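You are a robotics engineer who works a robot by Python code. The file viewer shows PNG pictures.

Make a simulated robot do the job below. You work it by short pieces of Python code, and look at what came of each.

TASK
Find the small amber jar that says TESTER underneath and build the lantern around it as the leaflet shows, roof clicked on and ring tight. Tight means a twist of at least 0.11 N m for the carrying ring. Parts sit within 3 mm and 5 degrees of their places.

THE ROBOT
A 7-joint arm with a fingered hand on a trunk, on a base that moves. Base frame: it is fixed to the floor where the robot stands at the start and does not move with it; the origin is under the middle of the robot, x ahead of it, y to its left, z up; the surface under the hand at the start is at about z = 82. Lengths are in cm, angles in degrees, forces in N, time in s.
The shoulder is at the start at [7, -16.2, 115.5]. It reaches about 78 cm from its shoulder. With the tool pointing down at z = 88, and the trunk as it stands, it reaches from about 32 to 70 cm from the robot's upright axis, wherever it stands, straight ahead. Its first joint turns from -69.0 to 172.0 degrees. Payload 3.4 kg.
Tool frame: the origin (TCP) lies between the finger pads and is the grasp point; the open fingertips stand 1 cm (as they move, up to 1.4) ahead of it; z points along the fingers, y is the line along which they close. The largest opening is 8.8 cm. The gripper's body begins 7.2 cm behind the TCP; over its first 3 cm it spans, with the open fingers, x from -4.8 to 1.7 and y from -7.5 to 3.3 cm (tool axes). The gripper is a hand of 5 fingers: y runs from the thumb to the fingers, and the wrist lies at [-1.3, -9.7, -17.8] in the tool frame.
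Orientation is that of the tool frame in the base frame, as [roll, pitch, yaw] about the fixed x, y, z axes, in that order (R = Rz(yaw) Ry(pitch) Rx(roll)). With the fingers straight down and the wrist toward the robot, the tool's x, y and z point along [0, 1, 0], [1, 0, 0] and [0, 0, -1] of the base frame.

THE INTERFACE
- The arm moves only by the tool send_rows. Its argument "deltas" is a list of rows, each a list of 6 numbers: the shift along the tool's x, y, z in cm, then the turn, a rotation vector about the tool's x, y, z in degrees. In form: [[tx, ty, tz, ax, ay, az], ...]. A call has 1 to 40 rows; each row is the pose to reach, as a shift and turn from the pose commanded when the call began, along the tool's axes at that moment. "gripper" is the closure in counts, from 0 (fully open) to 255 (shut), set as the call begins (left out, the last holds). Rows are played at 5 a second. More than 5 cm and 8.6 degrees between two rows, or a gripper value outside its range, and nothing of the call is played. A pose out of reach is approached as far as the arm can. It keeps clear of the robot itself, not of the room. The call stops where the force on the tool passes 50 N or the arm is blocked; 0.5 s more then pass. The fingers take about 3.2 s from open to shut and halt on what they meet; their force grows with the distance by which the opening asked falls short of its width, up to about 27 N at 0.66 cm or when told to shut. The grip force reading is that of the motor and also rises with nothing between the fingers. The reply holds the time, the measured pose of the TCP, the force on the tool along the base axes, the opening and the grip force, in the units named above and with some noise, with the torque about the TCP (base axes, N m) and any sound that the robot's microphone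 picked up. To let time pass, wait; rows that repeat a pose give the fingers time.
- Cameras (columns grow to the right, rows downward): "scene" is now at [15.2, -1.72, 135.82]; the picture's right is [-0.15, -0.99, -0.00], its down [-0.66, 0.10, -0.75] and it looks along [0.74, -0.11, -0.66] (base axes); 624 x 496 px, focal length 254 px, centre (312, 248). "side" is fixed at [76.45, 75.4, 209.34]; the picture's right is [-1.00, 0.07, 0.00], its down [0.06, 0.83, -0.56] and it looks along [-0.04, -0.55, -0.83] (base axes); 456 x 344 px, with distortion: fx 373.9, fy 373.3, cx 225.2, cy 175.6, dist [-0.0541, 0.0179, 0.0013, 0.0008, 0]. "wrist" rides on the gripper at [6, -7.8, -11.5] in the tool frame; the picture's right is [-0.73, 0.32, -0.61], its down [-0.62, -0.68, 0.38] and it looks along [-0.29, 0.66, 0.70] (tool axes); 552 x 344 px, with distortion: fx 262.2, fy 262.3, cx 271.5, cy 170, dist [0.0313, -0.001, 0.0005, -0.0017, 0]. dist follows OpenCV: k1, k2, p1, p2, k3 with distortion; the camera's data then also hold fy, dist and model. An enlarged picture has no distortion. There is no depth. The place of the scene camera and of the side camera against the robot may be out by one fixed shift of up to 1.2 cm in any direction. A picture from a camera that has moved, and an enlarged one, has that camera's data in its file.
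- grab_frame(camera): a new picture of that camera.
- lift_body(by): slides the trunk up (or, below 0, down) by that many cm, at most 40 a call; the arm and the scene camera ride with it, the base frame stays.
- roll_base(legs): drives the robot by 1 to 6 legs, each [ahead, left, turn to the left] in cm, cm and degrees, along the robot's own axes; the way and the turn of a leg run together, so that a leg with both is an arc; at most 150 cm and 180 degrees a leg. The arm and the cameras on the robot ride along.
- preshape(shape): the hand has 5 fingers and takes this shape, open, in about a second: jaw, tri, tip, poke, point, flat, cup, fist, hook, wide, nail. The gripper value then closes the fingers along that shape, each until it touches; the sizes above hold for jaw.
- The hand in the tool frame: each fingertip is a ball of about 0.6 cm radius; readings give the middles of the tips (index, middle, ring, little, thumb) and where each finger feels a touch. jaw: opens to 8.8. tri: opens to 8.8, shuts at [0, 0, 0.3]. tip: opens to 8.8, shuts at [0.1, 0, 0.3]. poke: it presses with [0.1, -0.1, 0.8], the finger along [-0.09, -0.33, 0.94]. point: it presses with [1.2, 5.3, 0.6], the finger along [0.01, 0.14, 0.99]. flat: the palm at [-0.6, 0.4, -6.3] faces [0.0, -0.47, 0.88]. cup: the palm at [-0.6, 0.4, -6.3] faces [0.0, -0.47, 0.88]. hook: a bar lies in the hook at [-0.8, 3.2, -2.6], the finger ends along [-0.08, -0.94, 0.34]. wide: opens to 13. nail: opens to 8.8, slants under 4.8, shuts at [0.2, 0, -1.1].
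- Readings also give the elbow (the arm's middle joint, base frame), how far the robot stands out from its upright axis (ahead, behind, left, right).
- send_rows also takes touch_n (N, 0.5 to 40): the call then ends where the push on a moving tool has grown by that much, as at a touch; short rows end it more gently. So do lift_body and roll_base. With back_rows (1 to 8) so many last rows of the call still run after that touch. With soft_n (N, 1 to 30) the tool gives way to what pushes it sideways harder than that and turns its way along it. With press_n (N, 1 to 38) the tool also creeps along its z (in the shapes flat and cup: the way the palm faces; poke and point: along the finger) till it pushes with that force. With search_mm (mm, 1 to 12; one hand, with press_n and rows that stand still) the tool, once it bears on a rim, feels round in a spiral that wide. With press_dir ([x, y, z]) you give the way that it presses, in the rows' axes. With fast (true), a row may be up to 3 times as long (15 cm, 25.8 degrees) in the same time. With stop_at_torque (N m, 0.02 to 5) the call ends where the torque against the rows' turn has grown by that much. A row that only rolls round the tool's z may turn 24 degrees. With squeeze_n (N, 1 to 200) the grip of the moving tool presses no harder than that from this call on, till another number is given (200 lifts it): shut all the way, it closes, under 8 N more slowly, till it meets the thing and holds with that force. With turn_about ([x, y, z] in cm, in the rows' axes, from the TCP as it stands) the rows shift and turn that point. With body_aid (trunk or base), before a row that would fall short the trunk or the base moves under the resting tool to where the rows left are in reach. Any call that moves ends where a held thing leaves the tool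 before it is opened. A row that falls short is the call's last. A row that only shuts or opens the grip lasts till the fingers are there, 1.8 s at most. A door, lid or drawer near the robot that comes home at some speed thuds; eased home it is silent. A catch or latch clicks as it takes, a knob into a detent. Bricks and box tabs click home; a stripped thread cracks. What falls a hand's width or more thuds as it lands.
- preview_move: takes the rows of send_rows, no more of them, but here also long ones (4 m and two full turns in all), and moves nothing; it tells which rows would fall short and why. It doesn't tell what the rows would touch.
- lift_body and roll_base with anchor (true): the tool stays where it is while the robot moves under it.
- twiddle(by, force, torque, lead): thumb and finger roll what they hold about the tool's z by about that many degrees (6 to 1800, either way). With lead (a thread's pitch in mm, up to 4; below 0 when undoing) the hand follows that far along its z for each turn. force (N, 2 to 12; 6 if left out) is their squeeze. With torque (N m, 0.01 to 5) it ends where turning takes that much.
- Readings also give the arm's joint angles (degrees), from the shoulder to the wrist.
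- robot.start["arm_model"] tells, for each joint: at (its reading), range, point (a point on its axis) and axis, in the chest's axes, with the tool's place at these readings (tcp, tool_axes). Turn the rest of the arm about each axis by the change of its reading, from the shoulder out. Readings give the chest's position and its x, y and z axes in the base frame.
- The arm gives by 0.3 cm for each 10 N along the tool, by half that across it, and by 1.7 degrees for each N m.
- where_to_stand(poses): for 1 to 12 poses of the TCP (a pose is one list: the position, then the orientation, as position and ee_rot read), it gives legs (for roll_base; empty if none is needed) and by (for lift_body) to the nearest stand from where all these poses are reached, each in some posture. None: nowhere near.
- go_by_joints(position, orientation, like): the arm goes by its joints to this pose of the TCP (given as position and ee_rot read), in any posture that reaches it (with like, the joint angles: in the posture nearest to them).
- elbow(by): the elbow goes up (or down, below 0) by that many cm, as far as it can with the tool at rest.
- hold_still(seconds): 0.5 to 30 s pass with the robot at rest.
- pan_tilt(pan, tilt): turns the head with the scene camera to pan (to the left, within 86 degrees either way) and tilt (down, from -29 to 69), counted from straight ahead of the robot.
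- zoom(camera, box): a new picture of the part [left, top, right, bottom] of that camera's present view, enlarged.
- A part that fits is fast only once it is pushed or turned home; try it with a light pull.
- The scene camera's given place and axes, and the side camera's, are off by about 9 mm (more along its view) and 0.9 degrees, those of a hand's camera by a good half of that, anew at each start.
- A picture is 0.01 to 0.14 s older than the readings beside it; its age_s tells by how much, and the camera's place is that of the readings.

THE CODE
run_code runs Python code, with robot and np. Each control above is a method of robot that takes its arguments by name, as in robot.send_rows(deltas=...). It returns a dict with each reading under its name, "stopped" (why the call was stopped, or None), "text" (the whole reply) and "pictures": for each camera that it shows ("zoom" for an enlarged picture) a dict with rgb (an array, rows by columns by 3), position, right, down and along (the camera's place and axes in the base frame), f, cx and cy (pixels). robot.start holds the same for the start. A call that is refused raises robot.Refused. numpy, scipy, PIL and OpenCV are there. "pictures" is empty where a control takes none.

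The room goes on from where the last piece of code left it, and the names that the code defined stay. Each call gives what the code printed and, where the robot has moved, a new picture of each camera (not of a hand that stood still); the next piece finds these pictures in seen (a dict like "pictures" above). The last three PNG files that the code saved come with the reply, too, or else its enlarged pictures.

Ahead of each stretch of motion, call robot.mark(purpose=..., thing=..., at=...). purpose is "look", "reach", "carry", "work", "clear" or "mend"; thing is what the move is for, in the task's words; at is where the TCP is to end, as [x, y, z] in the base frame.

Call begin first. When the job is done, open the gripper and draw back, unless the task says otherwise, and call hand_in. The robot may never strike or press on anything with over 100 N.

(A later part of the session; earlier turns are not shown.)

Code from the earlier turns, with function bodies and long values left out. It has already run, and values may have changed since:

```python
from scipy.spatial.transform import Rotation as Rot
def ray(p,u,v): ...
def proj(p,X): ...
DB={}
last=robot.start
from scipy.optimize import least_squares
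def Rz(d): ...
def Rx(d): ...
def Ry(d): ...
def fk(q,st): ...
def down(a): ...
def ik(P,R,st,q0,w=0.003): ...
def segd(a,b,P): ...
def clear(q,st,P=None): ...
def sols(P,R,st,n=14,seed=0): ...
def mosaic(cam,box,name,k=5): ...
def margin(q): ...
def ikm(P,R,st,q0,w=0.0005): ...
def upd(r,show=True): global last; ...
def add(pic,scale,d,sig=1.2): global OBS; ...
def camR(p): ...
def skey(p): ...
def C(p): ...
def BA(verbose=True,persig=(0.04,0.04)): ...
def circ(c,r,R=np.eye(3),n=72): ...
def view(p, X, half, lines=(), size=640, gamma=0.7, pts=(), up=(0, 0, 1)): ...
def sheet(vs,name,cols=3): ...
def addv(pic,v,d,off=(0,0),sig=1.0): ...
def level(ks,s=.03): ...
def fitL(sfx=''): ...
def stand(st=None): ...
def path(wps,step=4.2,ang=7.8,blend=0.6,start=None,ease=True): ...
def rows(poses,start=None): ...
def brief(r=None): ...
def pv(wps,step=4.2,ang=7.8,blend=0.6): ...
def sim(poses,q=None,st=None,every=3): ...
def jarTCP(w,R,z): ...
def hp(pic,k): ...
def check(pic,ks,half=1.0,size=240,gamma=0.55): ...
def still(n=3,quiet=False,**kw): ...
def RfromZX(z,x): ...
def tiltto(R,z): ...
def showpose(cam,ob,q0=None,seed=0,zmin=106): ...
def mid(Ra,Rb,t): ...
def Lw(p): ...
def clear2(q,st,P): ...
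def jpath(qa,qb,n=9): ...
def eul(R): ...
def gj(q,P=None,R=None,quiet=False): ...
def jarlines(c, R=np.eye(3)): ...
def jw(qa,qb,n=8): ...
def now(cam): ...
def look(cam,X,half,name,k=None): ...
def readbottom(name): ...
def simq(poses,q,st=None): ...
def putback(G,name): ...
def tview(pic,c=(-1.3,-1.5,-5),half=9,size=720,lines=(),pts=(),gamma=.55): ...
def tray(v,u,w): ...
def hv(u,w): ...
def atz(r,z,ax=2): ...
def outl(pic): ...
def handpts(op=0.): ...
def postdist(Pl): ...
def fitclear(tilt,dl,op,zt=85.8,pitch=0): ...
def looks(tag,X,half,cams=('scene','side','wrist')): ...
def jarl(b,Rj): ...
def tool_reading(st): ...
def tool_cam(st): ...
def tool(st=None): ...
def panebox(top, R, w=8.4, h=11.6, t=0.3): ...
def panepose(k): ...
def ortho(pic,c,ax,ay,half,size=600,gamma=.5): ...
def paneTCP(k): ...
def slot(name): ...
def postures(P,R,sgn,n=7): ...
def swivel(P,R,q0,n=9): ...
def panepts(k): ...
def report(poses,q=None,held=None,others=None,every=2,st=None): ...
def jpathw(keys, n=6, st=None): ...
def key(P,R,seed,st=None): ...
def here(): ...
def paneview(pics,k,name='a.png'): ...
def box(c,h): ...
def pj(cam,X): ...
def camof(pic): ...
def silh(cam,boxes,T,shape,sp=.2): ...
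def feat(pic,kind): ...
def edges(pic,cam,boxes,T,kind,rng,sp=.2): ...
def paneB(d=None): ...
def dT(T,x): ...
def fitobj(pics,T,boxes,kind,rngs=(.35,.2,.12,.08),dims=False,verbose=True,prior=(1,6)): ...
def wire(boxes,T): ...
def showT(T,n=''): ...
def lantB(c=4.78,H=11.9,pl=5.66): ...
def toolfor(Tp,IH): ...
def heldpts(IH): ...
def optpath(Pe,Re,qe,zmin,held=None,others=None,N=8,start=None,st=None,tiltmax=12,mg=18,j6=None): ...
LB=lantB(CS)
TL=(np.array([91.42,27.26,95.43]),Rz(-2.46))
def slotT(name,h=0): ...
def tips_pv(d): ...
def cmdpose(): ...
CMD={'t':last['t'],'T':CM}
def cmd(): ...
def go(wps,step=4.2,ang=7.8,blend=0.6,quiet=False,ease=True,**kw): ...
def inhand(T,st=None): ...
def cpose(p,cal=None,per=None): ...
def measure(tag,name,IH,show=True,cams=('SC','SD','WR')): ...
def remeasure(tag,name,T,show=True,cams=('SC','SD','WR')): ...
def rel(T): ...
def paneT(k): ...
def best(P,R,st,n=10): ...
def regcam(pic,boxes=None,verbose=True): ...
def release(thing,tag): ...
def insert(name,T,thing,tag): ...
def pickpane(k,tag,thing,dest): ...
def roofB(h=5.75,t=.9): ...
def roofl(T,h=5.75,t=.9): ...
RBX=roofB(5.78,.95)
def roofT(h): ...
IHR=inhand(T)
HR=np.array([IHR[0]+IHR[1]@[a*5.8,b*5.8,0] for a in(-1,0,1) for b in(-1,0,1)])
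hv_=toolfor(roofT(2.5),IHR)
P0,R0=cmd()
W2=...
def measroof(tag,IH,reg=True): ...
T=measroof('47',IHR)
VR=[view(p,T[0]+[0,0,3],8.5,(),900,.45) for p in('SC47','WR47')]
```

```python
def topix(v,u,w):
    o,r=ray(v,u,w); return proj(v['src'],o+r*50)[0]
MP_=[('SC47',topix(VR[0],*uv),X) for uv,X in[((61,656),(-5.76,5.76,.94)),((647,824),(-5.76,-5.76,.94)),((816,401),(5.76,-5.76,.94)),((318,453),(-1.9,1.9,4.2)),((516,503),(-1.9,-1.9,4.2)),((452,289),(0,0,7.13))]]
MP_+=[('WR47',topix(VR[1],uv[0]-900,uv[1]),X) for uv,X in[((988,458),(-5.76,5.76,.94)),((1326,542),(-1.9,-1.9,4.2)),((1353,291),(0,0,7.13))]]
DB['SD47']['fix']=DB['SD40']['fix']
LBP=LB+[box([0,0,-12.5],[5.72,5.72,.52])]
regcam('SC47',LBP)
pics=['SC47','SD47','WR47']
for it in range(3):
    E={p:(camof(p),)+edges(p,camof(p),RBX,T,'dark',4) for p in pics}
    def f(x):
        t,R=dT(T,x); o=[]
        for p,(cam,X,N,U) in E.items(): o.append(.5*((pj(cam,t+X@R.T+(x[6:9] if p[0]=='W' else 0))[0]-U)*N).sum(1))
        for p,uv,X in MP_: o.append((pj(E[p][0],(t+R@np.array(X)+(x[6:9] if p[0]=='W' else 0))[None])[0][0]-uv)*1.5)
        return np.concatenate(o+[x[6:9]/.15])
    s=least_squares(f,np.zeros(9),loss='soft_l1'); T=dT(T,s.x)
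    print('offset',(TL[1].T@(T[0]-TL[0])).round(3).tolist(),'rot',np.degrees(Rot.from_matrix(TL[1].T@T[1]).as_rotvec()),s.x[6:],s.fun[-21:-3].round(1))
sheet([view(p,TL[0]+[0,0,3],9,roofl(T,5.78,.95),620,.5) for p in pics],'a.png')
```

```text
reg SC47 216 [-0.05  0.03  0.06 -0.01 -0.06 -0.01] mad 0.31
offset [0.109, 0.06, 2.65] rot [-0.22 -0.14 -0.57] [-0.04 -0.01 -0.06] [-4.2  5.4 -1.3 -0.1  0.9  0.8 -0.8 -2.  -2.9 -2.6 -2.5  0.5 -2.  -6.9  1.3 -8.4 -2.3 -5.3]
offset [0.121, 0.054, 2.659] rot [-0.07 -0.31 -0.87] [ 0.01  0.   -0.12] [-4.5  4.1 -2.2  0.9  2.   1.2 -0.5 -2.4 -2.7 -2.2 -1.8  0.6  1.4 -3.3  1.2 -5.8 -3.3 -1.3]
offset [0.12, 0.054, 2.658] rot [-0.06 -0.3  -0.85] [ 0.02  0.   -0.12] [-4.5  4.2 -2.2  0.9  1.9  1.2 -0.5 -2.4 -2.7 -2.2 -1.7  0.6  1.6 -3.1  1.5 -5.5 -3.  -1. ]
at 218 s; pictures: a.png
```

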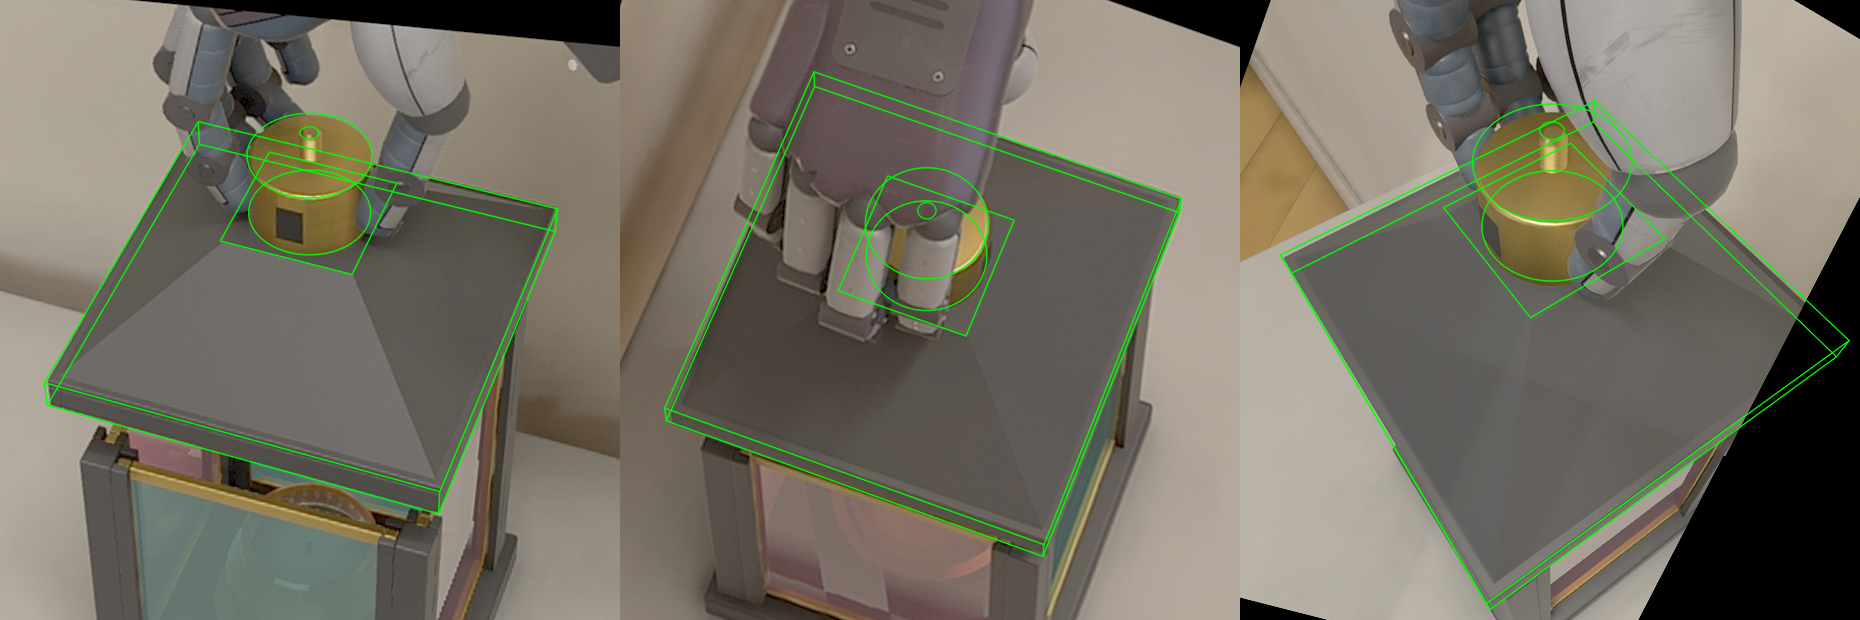

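```python
dims=np.array([5.78,.95,4.2,7.13])
for it in range(4):
    Bx=roofB(dims[0],dims[1]); E={p:(camof(p),)+edges(p,camof(p),Bx,T,'dark',4) for p in pics}
    def f(x):
        t,R=dT(T,x); o=[]; d=dims+x[9:]
        for p,(cam,X,N,U) in E.items():
            X=X*[(d[0]-.04)/(dims[0]-.04),(d[0]-.04)/(dims[0]-.04),(d[1]-.04)/(dims[1]-.04)]
            o.append(.5*((pj(cam,t+X@R.T+(x[6:9] if p[0]=='W' else 0))[0]-U)*N).sum(1))
        for p,uv,X in MP_:
            X=np.array(X,float); X=np.r_[np.sign(X[:2])*(d[0]-.015),d[1]-.015] if X[2]<1 else np.r_[X[:2],d[2] if X[2]<5 else d[3]]
            o.append((pj(E[p][0],(t+R@X+(x[6:9] if p[0]=='W' else 0))[None])[0][0]-uv)*1.5)
        return np.concatenate(o+[x[6:9]/.15])
    s=least_squares(f,np.zeros(13),loss='soft_l1'); T=dT(T,s.x); dims=dims+s.x[9:]
print('offset',(TL[1].T@(T[0]-TL[0])).round(3).tolist(),'rot',np.degrees(Rot.from_matrix(TL[1].T@T[1]).as_rotvec()),s.x[6:9],dims,s.fun[-21:-3].round(1))
```

```text
offset [0.114, 0.054, 2.59] rot [-0.24  0.02 -0.78] [ 0.01 -0.01 -0.12] [5.76 1.06 4.15 7.2 ] [-4.1  2.9 -2.5 -1.8  1.1  0.7 -0.3  0.  -2.7 -0.3 -2.2 -0.3  2.5 -3.6 -1.  -2.7 -0.3 -0.3]
at 218 s; pictures: none, as the robot has not moved
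```

```python
import inspect
IHR=rel(T)
Pe,Re=toolfor(roofT(-0.6),IHR)
robot.mark(purpose='carry',thing='roof',at=Pe.round(1).tolist())
go([toolfor(roofT(1.4),IHR),toolfor(roofT(0.4),IHR)],step=0.5,touch_n=5)
T1=measroof('48',IHR)
```

```text
t: 220.2
position: [91.06, 27.03, 101.12]
ee_rot: [179.0, -0.7, 178.6]
ft_force: [0.0, 0.4, -1.4]
ft_torque: [-0.01, 0.01, 0.01]
opening: 2.3
finger_force: 26.9
fingertips: [[0.52, 1.9, 0.32], [-0.94, 2.03, 0.26], [-2.31, 1.35, 0.0], [-3.63, 1.54, -1.13], [-0.22, -1.89, 0.21]]
touch: [[0.36, 1.67, 0.26], [-0.77, 1.66, 0.28], -, -, [-0.17, -1.57, 0.18]]
joint angles: [84.5, 16.7, -100.7, 46.9, 126.6, -52.4, -56.3]
elbow: [72.52, 0.45, 124.17]
joints allow a turn about the tool's z of: [30.0, -10.0]
robot x, y, heading: [30.51, 11.63, 15.9]
chest position: [30.71, 11.58, 127.77]
stopped: None | leaflet clearance [10.9 13.  22.1 17.1 23.5]
 reg SC48 118 [-0.05  0.02  0.   -0.01  0.02  0.  ] mad 0.0
 reg SD48 107 [ 0.02 -0.02 -0.01 -0.02  0.01 -0.01] mad 0.17
  SC48 115 med -0.25 mad 0.42;  SD48 111 med 0.11 mad 0.4; sd [0.01 0.01 0.01 0.17 0.12 0.11] []
offset [-0.059, -0.036, 0.487] rot [ 1.02 -0.47  4.77]
  WR48 104 med -0.01 mad 0.1; sd [0.01 0.01 0.01 0.2  0.23 0.12] []
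wrist  [-0.155, 0.02, 0.451] rot [ 0.45 -0.11  4.52]
at 220 s; pictures: scene, wrist, side, a.png
```

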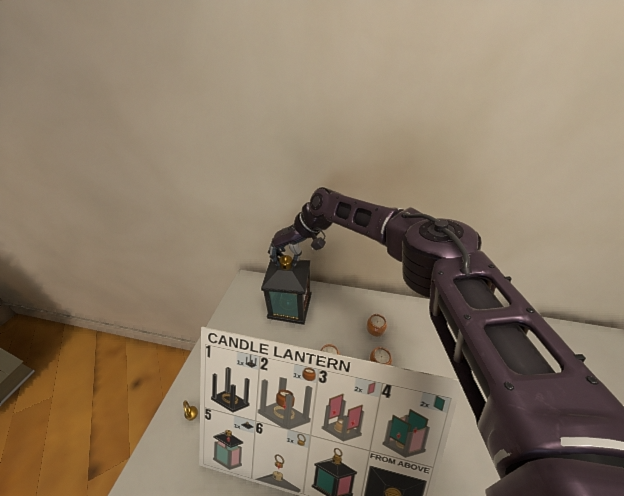

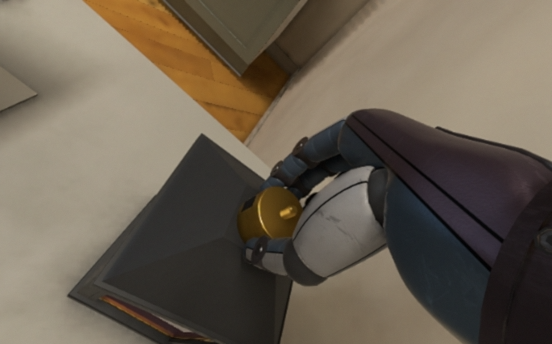

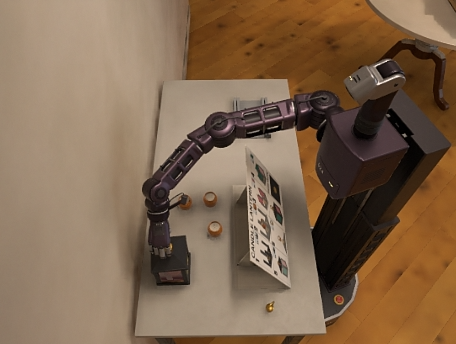

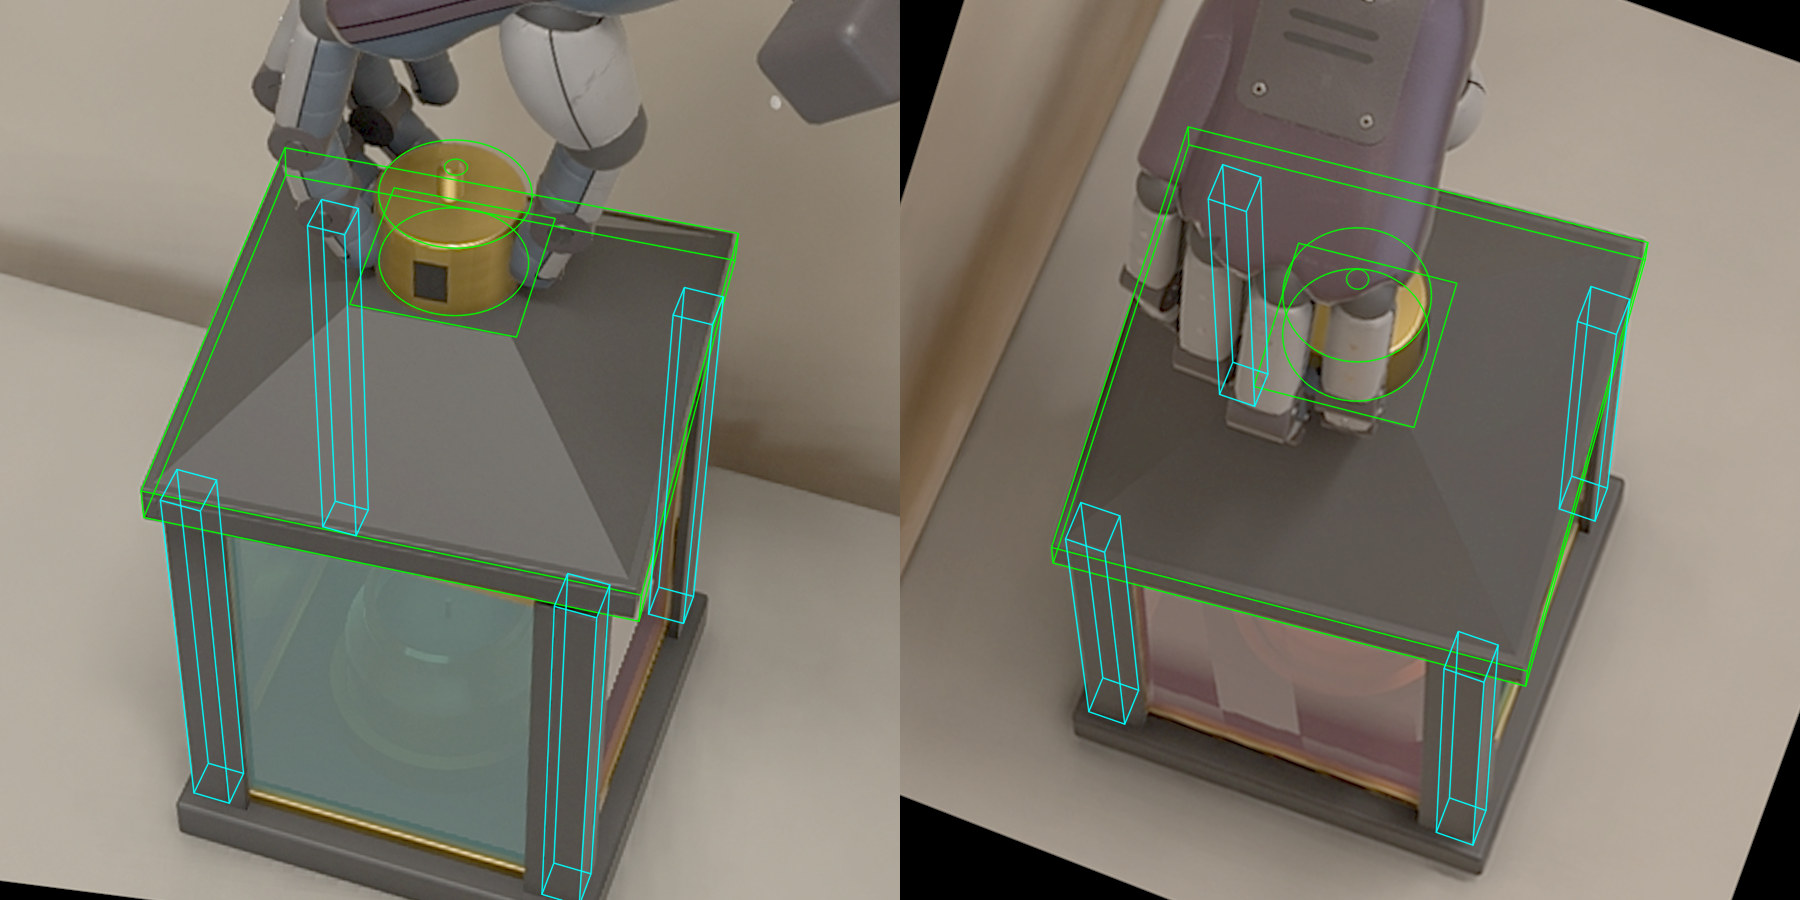

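```python
print([k for k in DB.keys()][:60])
T2=measroof('49',rel(T1))
mosaic('scene',[195,320,460,496],'LEAF2',6)
from PIL import Image
Image.fromarray(DB['LEAF2']['rgb']).save('b.png')
```

```text
['sc_rack', 'sd_base', 'sd_jars', 'sd_rack', 'sd_ring', 'sc_ring', 'sc_roof', 'sc_leaf', 'sc0', 'sd0', 'wr0', 'sd_arm', 'sd_body', 'wr0_roof', 'wr0_leaf', 'SD0', 'SC0', 'WR0', 'SC1', 'WR1', 'SD1h', 'WR2', 'SD2h', 'SC2', 'WR3', 'SD3h', 'tmp', 'WR4', 'SC4', 'SD4', 'WR5', 'WR6', 'WR7', 'WR8', 'WR9', 'now_scene', 'SCbotD', 'WR11', 'SCbotC', 'WR12', 'SCbotB', 'SChB', 'now_side', 'SDhB', 'now_wrist', 'WR13', 'WR14', 'WR15', 'SCbotA', 'SC16', 'SD16', 'WR16', 'SC17', 'SD17', 'WR17', 'SC18', 'SD18', 'SC19', 'SD19', 'WR19']
 reg SC49 118 [-0.05  0.02  0.   -0.01  0.02 -0.  ] mad 0.14
 reg SD49 107 [ 0.02 -0.02 -0.01 -0.02  0.01 -0.01] mad 0.17
  SC49 115 med -0.22 mad 0.41;  SD49 110 med 0.09 mad 0.38; sd [0.01 0.01 0.01 0.16 0.12 0.1 ] []
offset [-0.059, -0.034, 0.487] rot [ 1.01 -0.46  4.8 ]
  WR49 104 med -0.01 mad 0.08; sd [0.01 0.01 0.01 0.2  0.23 0.12] []
wrist  [-0.155, 0.02, 0.451] rot [ 0.47 -0.12  4.52]
at 220 s; pictures: a.png, b.png
```

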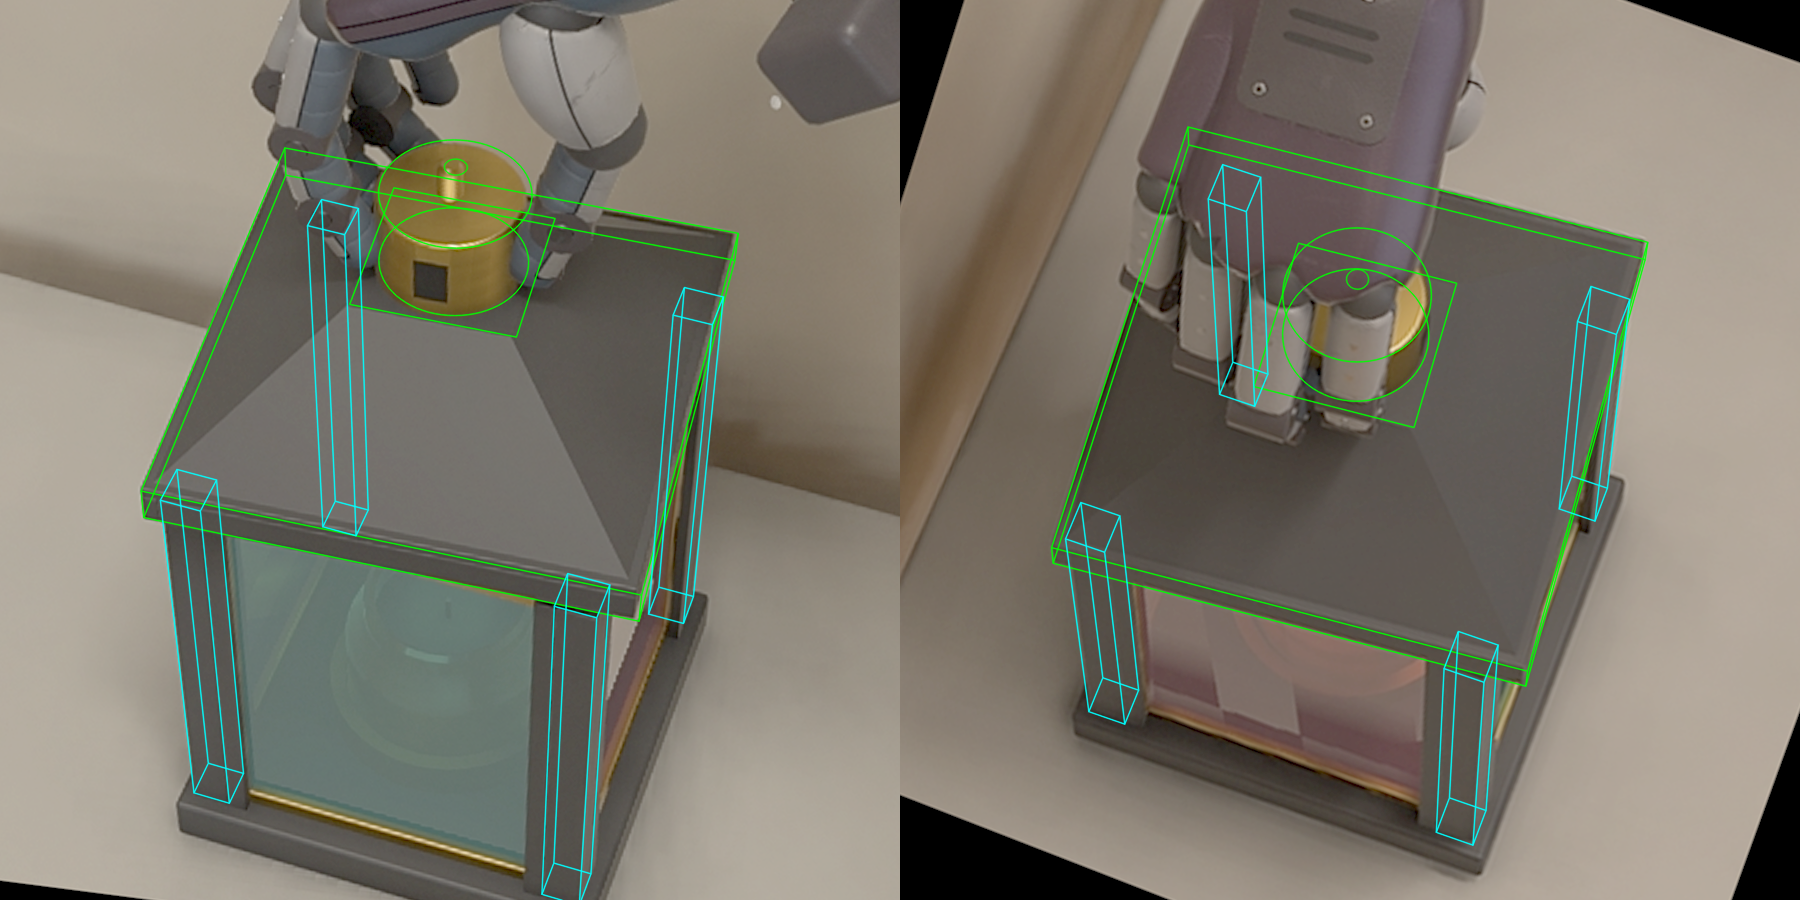

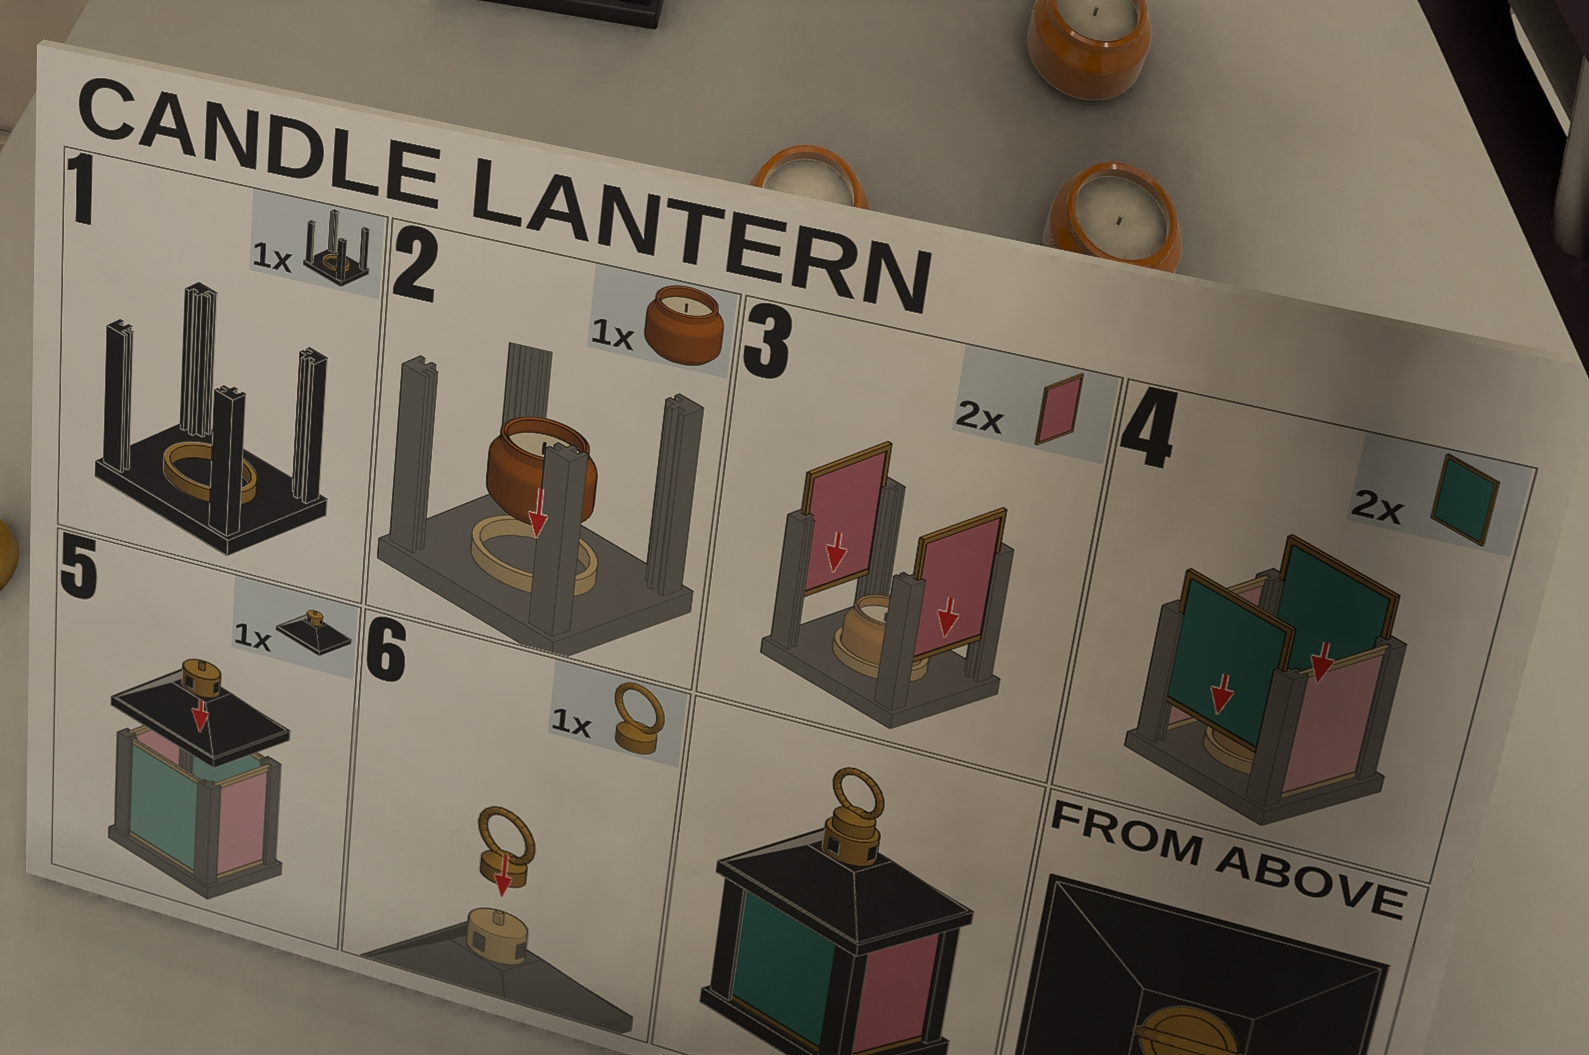

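```python
def avgT(Ta,Tb,w=.5): return (Ta[0]*(1-w)+Tb[0]*w, mid(Ta[1],Tb[1],w))
def roofest(tag,T):
    Tw=fitobj(['WR'+tag],T,RBX,'dark',(.3,.15,.08),prior=(.1,1),verbose=False)
    Tm=avgT(T,Tw,.6); print('est',(TL[1].T@(Tm[0]-TL[0])).round(3).tolist(),np.degrees(Rot.from_matrix(TL[1].T@Tm[1]).as_rotvec())); return Tm
Tm=roofest('49',T2); IHR=rel(Tm)
go([toolfor(roofT(0.25),IHR)],step=0.5,ang=2.0,touch_n=5)
T1=measroof('50',IHR); Tm=roofest('50',T1)
```

```text
est [-0.117, -0.002, 0.465] [ 0.68 -0.26  4.63]
t: 221.4
position: [91.25, 27.14, 101.01]
ee_rot: [179.5, -0.9, 174.0]
ft_force: [-0.2, 0.2, -1.0]
ft_torque: [0.02, -0.03, -0.04]
opening: 2.28
finger_force: 27.1
fingertips: [[0.52, 1.9, 0.32], [-0.94, 2.03, 0.26], [-2.31, 1.35, 0.0], [-3.63, 1.54, -1.13], [0.08, -1.92, 0.18]]
touch: [[0.37, 1.66, 0.25], [-0.83, 1.66, 0.21], -, -, [-0.13, -1.54, 0.22]]
joint angles: [85.3, 17.5, -102.6, 49.9, 124.6, -48.7, -49.5]
elbow: [72.34, 0.14, 124.57]
joints allow a turn about the tool's z of: [30.0, -10.0]
robot x, y, heading: [30.51, 11.63, 15.9]
chest position: [30.71, 11.58, 127.77]
stopped: None | leaflet clearance [11.1 13.3 22.2 16.6 23.3]
 reg SC50 114 [-0.03  0.01  0.   -0.01  0.01  0.01] mad 0.02
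 reg SD50 91 [ 0.01 -0.03 -0.01 -0.03  0.   -0.01] mad 0.16
  SC50 131 med 0.01 mad 0.14;  SD50 92 med -0.04 mad 0.24; sd [0.01 0.01 0.01 0.16 0.11 0.11] []
offset [-0.148, -0.1, 0.437] rot [-0.06 -0.   -1.49]
  WR50 93 med 0.01 mad 0.48; sd [0.01 0.01 0.02 0.22 0.23 0.12] []
wrist  [-0.18, -0.203, 0.568] rot [-0.64  0.84 -0.35]
est [-0.167, -0.162, 0.516] [-0.41  0.5  -0.81]
at 221 s; pictures: scene, wrist, side, a.png
```

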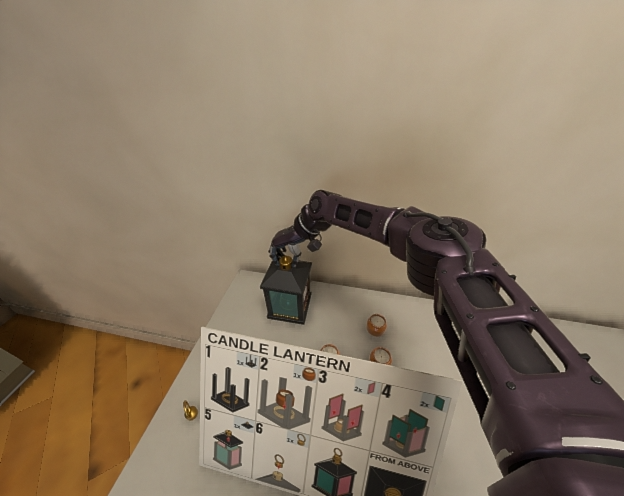

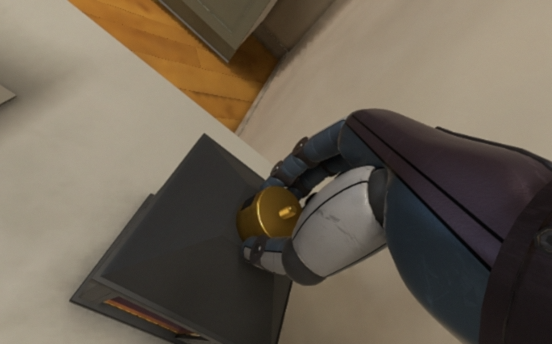

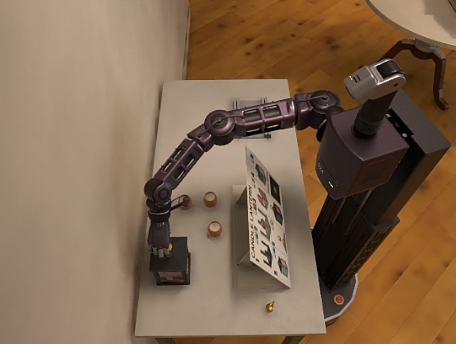

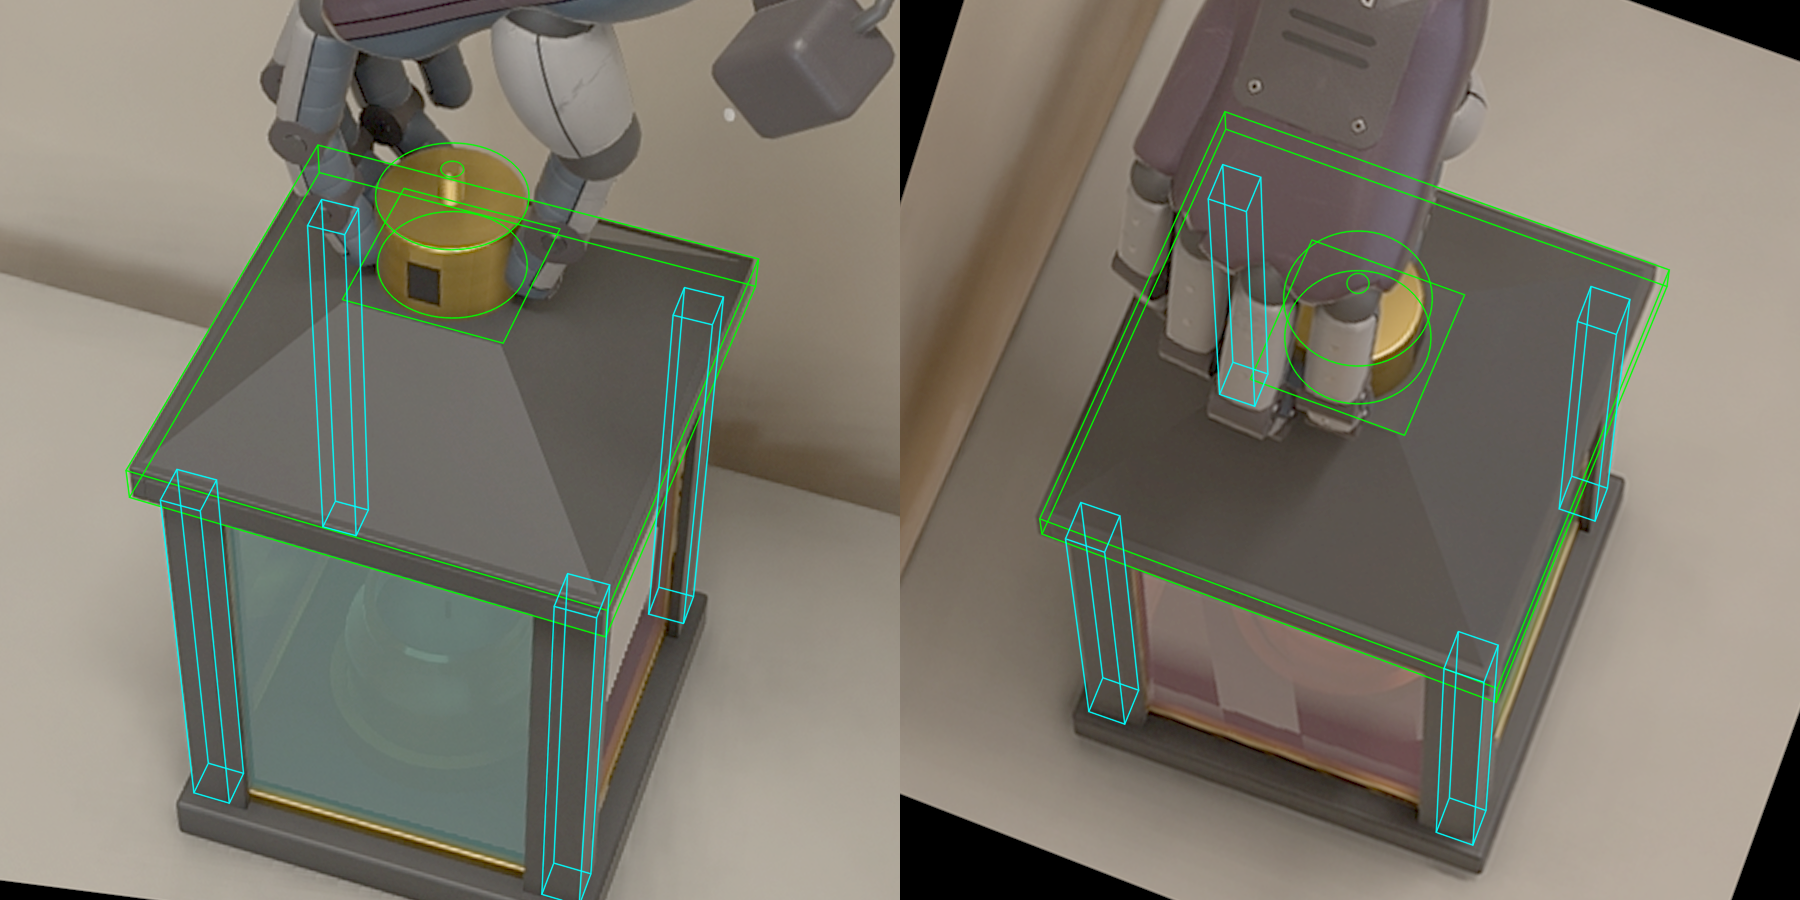

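```python
def roofscan(tag,T0,yaws=(-6,-4,-2,0,2,4,6),verbose=False):
    pics=['SC'+tag,'SD'+tag,'WR'+tag]; out=[]
    for y in yaws:
        Ti=(T0[0].copy(),Rz(y)@T0[1])
        Tf=fitobj(pics,Ti,RBX,'dark',(.4,.3,.2,.12,.08),verbose=False)
        sc=0
        for p in pics:
            cam=camof(p); D=np.linalg.norm(Tf[0]-cam[0]); X,N,U=edges(p,cam,RBX,Tf,'dark',max(.08*cam[2]/D,2))
            r=((pj(cam,Tf[0]+X@Tf[1].T)[0]-U)*N).sum(1)*D/cam[2]; sc+=np.exp(-(r/.04)**2).sum()
        out.append((sc,Tf))
        if verbose: print(y,round(sc,1),(TL[1].T@(Tf[0]-TL[0])).round(3),np.degrees(Rot.from_matrix(TL[1].T@Tf[1]).as_rotvec()))
    Tb=max(out,key=lambda o:o[0])[1]
    for nm,Tx in(('joint',Tb),('sc+sd',fitobj(pics[:2],Tb,RBX,'dark',(.12,.08),verbose=False)),('wrist',fitobj(pics[2:],Tb,RBX,'dark',(.15,.08),prior=(.1,1),verbose=False))):
        print(nm,(TL[1].T@(Tx[0]-TL[0])).round(3),np.degrees(Rot.from_matrix(TL[1].T@Tx[1]).as_rotvec()))
    sheet([view(p,TL[0]-[0,0,2],11,roofl(Tb,5.78,.95)+[(l,(0,255,255)) for l in wire(LB[::5],TL)],900,.5) for p in pics[:2]],'a.png')
    return Tb
Tm=roofscan('50',roofT(.3),verbose=True)
```

```text
-6 198.0 [-0.09 -0.11  0.42] [-0.17 -0.45 -1.54]
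-4 198.9 [-0.09 -0.11  0.42] [-0.19 -0.46 -1.54]
-2 198.1 [-0.09 -0.11  0.42] [-0.17 -0.45 -1.54]
0 198.5 [-0.09 -0.11  0.42] [-0.19 -0.47 -1.55]
2 202.1 [-0.1  -0.1   0.42] [-0.22 -0.44 -1.5 ]
4 205.7 [-0.11 -0.11  0.43] [-0.19 -0.41 -1.4 ]
6 206.9 [-0.12 -0.11  0.43] [-0.18 -0.35 -1.29]
joint [-0.12 -0.11  0.43] [-0.18 -0.35 -1.29]
sc+sd [-0.15 -0.1   0.44] [-0.08  0.04 -1.47]
wrist [-0.19 -0.2   0.58] [-0.89  1.09 -0.23]
at 221 s; pictures: a.png
```

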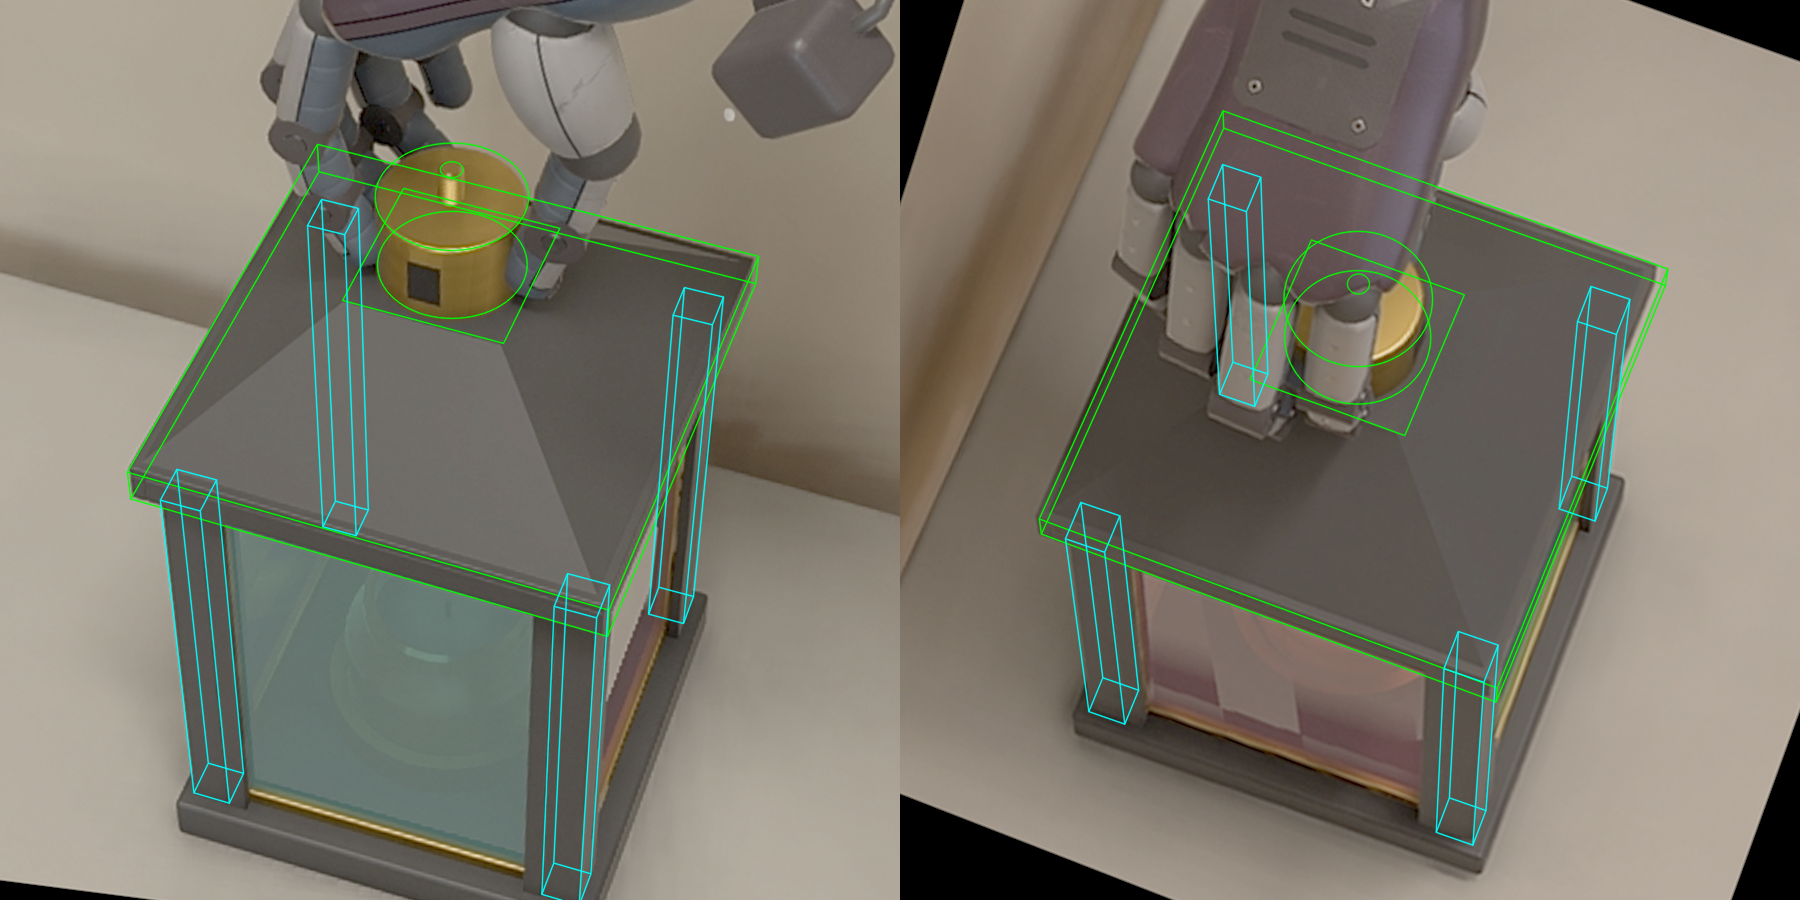

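```python
print({c:DB[c+'50'].get('age_s') for c in('SC','SD','WR')})
for i in range(2):
    r=robot.hold_still(seconds=0.5); 
    print(r['t'],r['position'],r['ee_rot'],r['fingertips'],r['ft_force'],r['ft_torque'],r['opening'],r['finger_force'])
print(CMD)
```

```text
{'SC': None, 'SD': None, 'WR': None}
221.9 [91.25, 27.14, 101.02] [179.4, -0.9, 174.1] [[0.52, 1.9, 0.32], [-1.02, 1.89, 0.37], [-2.31, 1.35, 0.0], [-3.63, 1.54, -1.13], [0.08, -1.96, 0.17]] [-0.4, -0.2, -1.2] [-0.02, -0.03, -0.02] 2.33 26.8
222.4 [91.25, 27.14, 101.02] [179.4, -0.9, 174.0] [[0.52, 1.9, 0.32], [-1.02, 1.89, 0.37], [-2.31, 1.35, 0.0], [-3.63, 1.54, -1.13], [0.08, -1.96, 0.17]] [0.7, 0.6, -1.5] [0.01, 0.02, 0.01] 2.33 27.3
{'t': 221.4, 'T': (array([ 91.26,  27.1 , 100.88]), array([[-0.99,  0.11, -0.01],
       [ 0.11,  0.99,  0.01],
       [ 0.01,  0.  , -1.  ]]))}
at 222 s; pictures: scene, wrist, side
```

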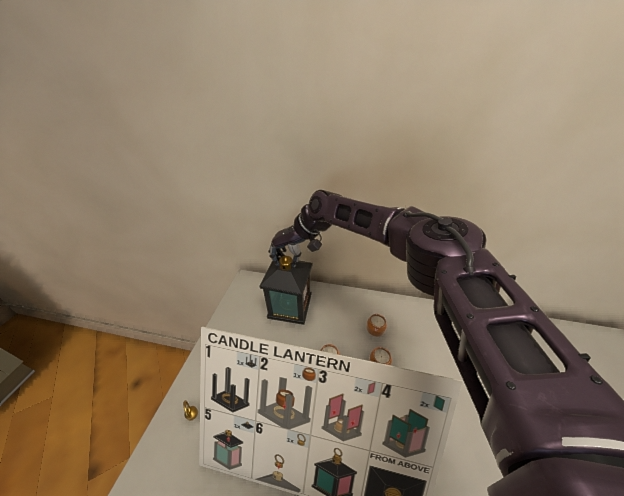

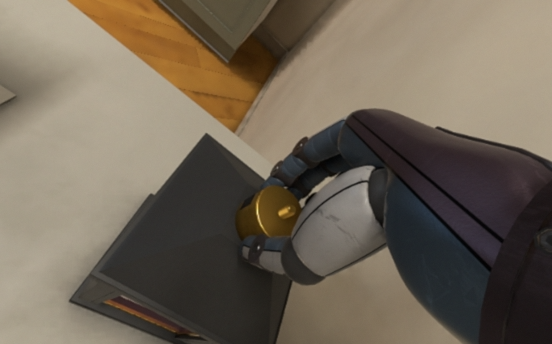

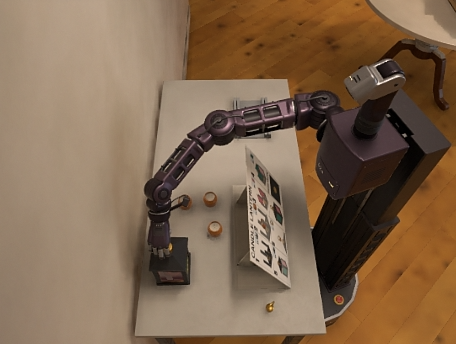

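```python
upd(r,False); CMD['t']=last['t']
def roofpics(tag):
    looks(tag,TL[0]-[0,0,2],12,('scene','side')); mosaic('wrist',[60,100,380,344],'WR'+tag,3)
    for c in('SC','SD'): regcam(c+tag,verbose=False)
roofpics('51'); Tm=roofscan('51',roofT(.3),(-3,0,3),verbose=True)
```

```text
-3 191.7 [ 0.07 -0.05  0.25] [ 1.12 -0.78 -3.34]
0 193.1 [ 0.07 -0.05  0.25] [ 1.15 -0.81 -3.33]
3 193.5 [ 0.07 -0.05  0.25] [ 1.16 -0.81 -3.33]
joint [ 0.07 -0.05  0.25] [ 1.16 -0.81 -3.33]
sc+sd [-0.03 -0.06  0.32] [ 0.6  -0.5  -2.91]
wrist [0.1  0.03 0.21] [ 0.25 -0.3  -3.18]
at 222 s; pictures: a.png
```

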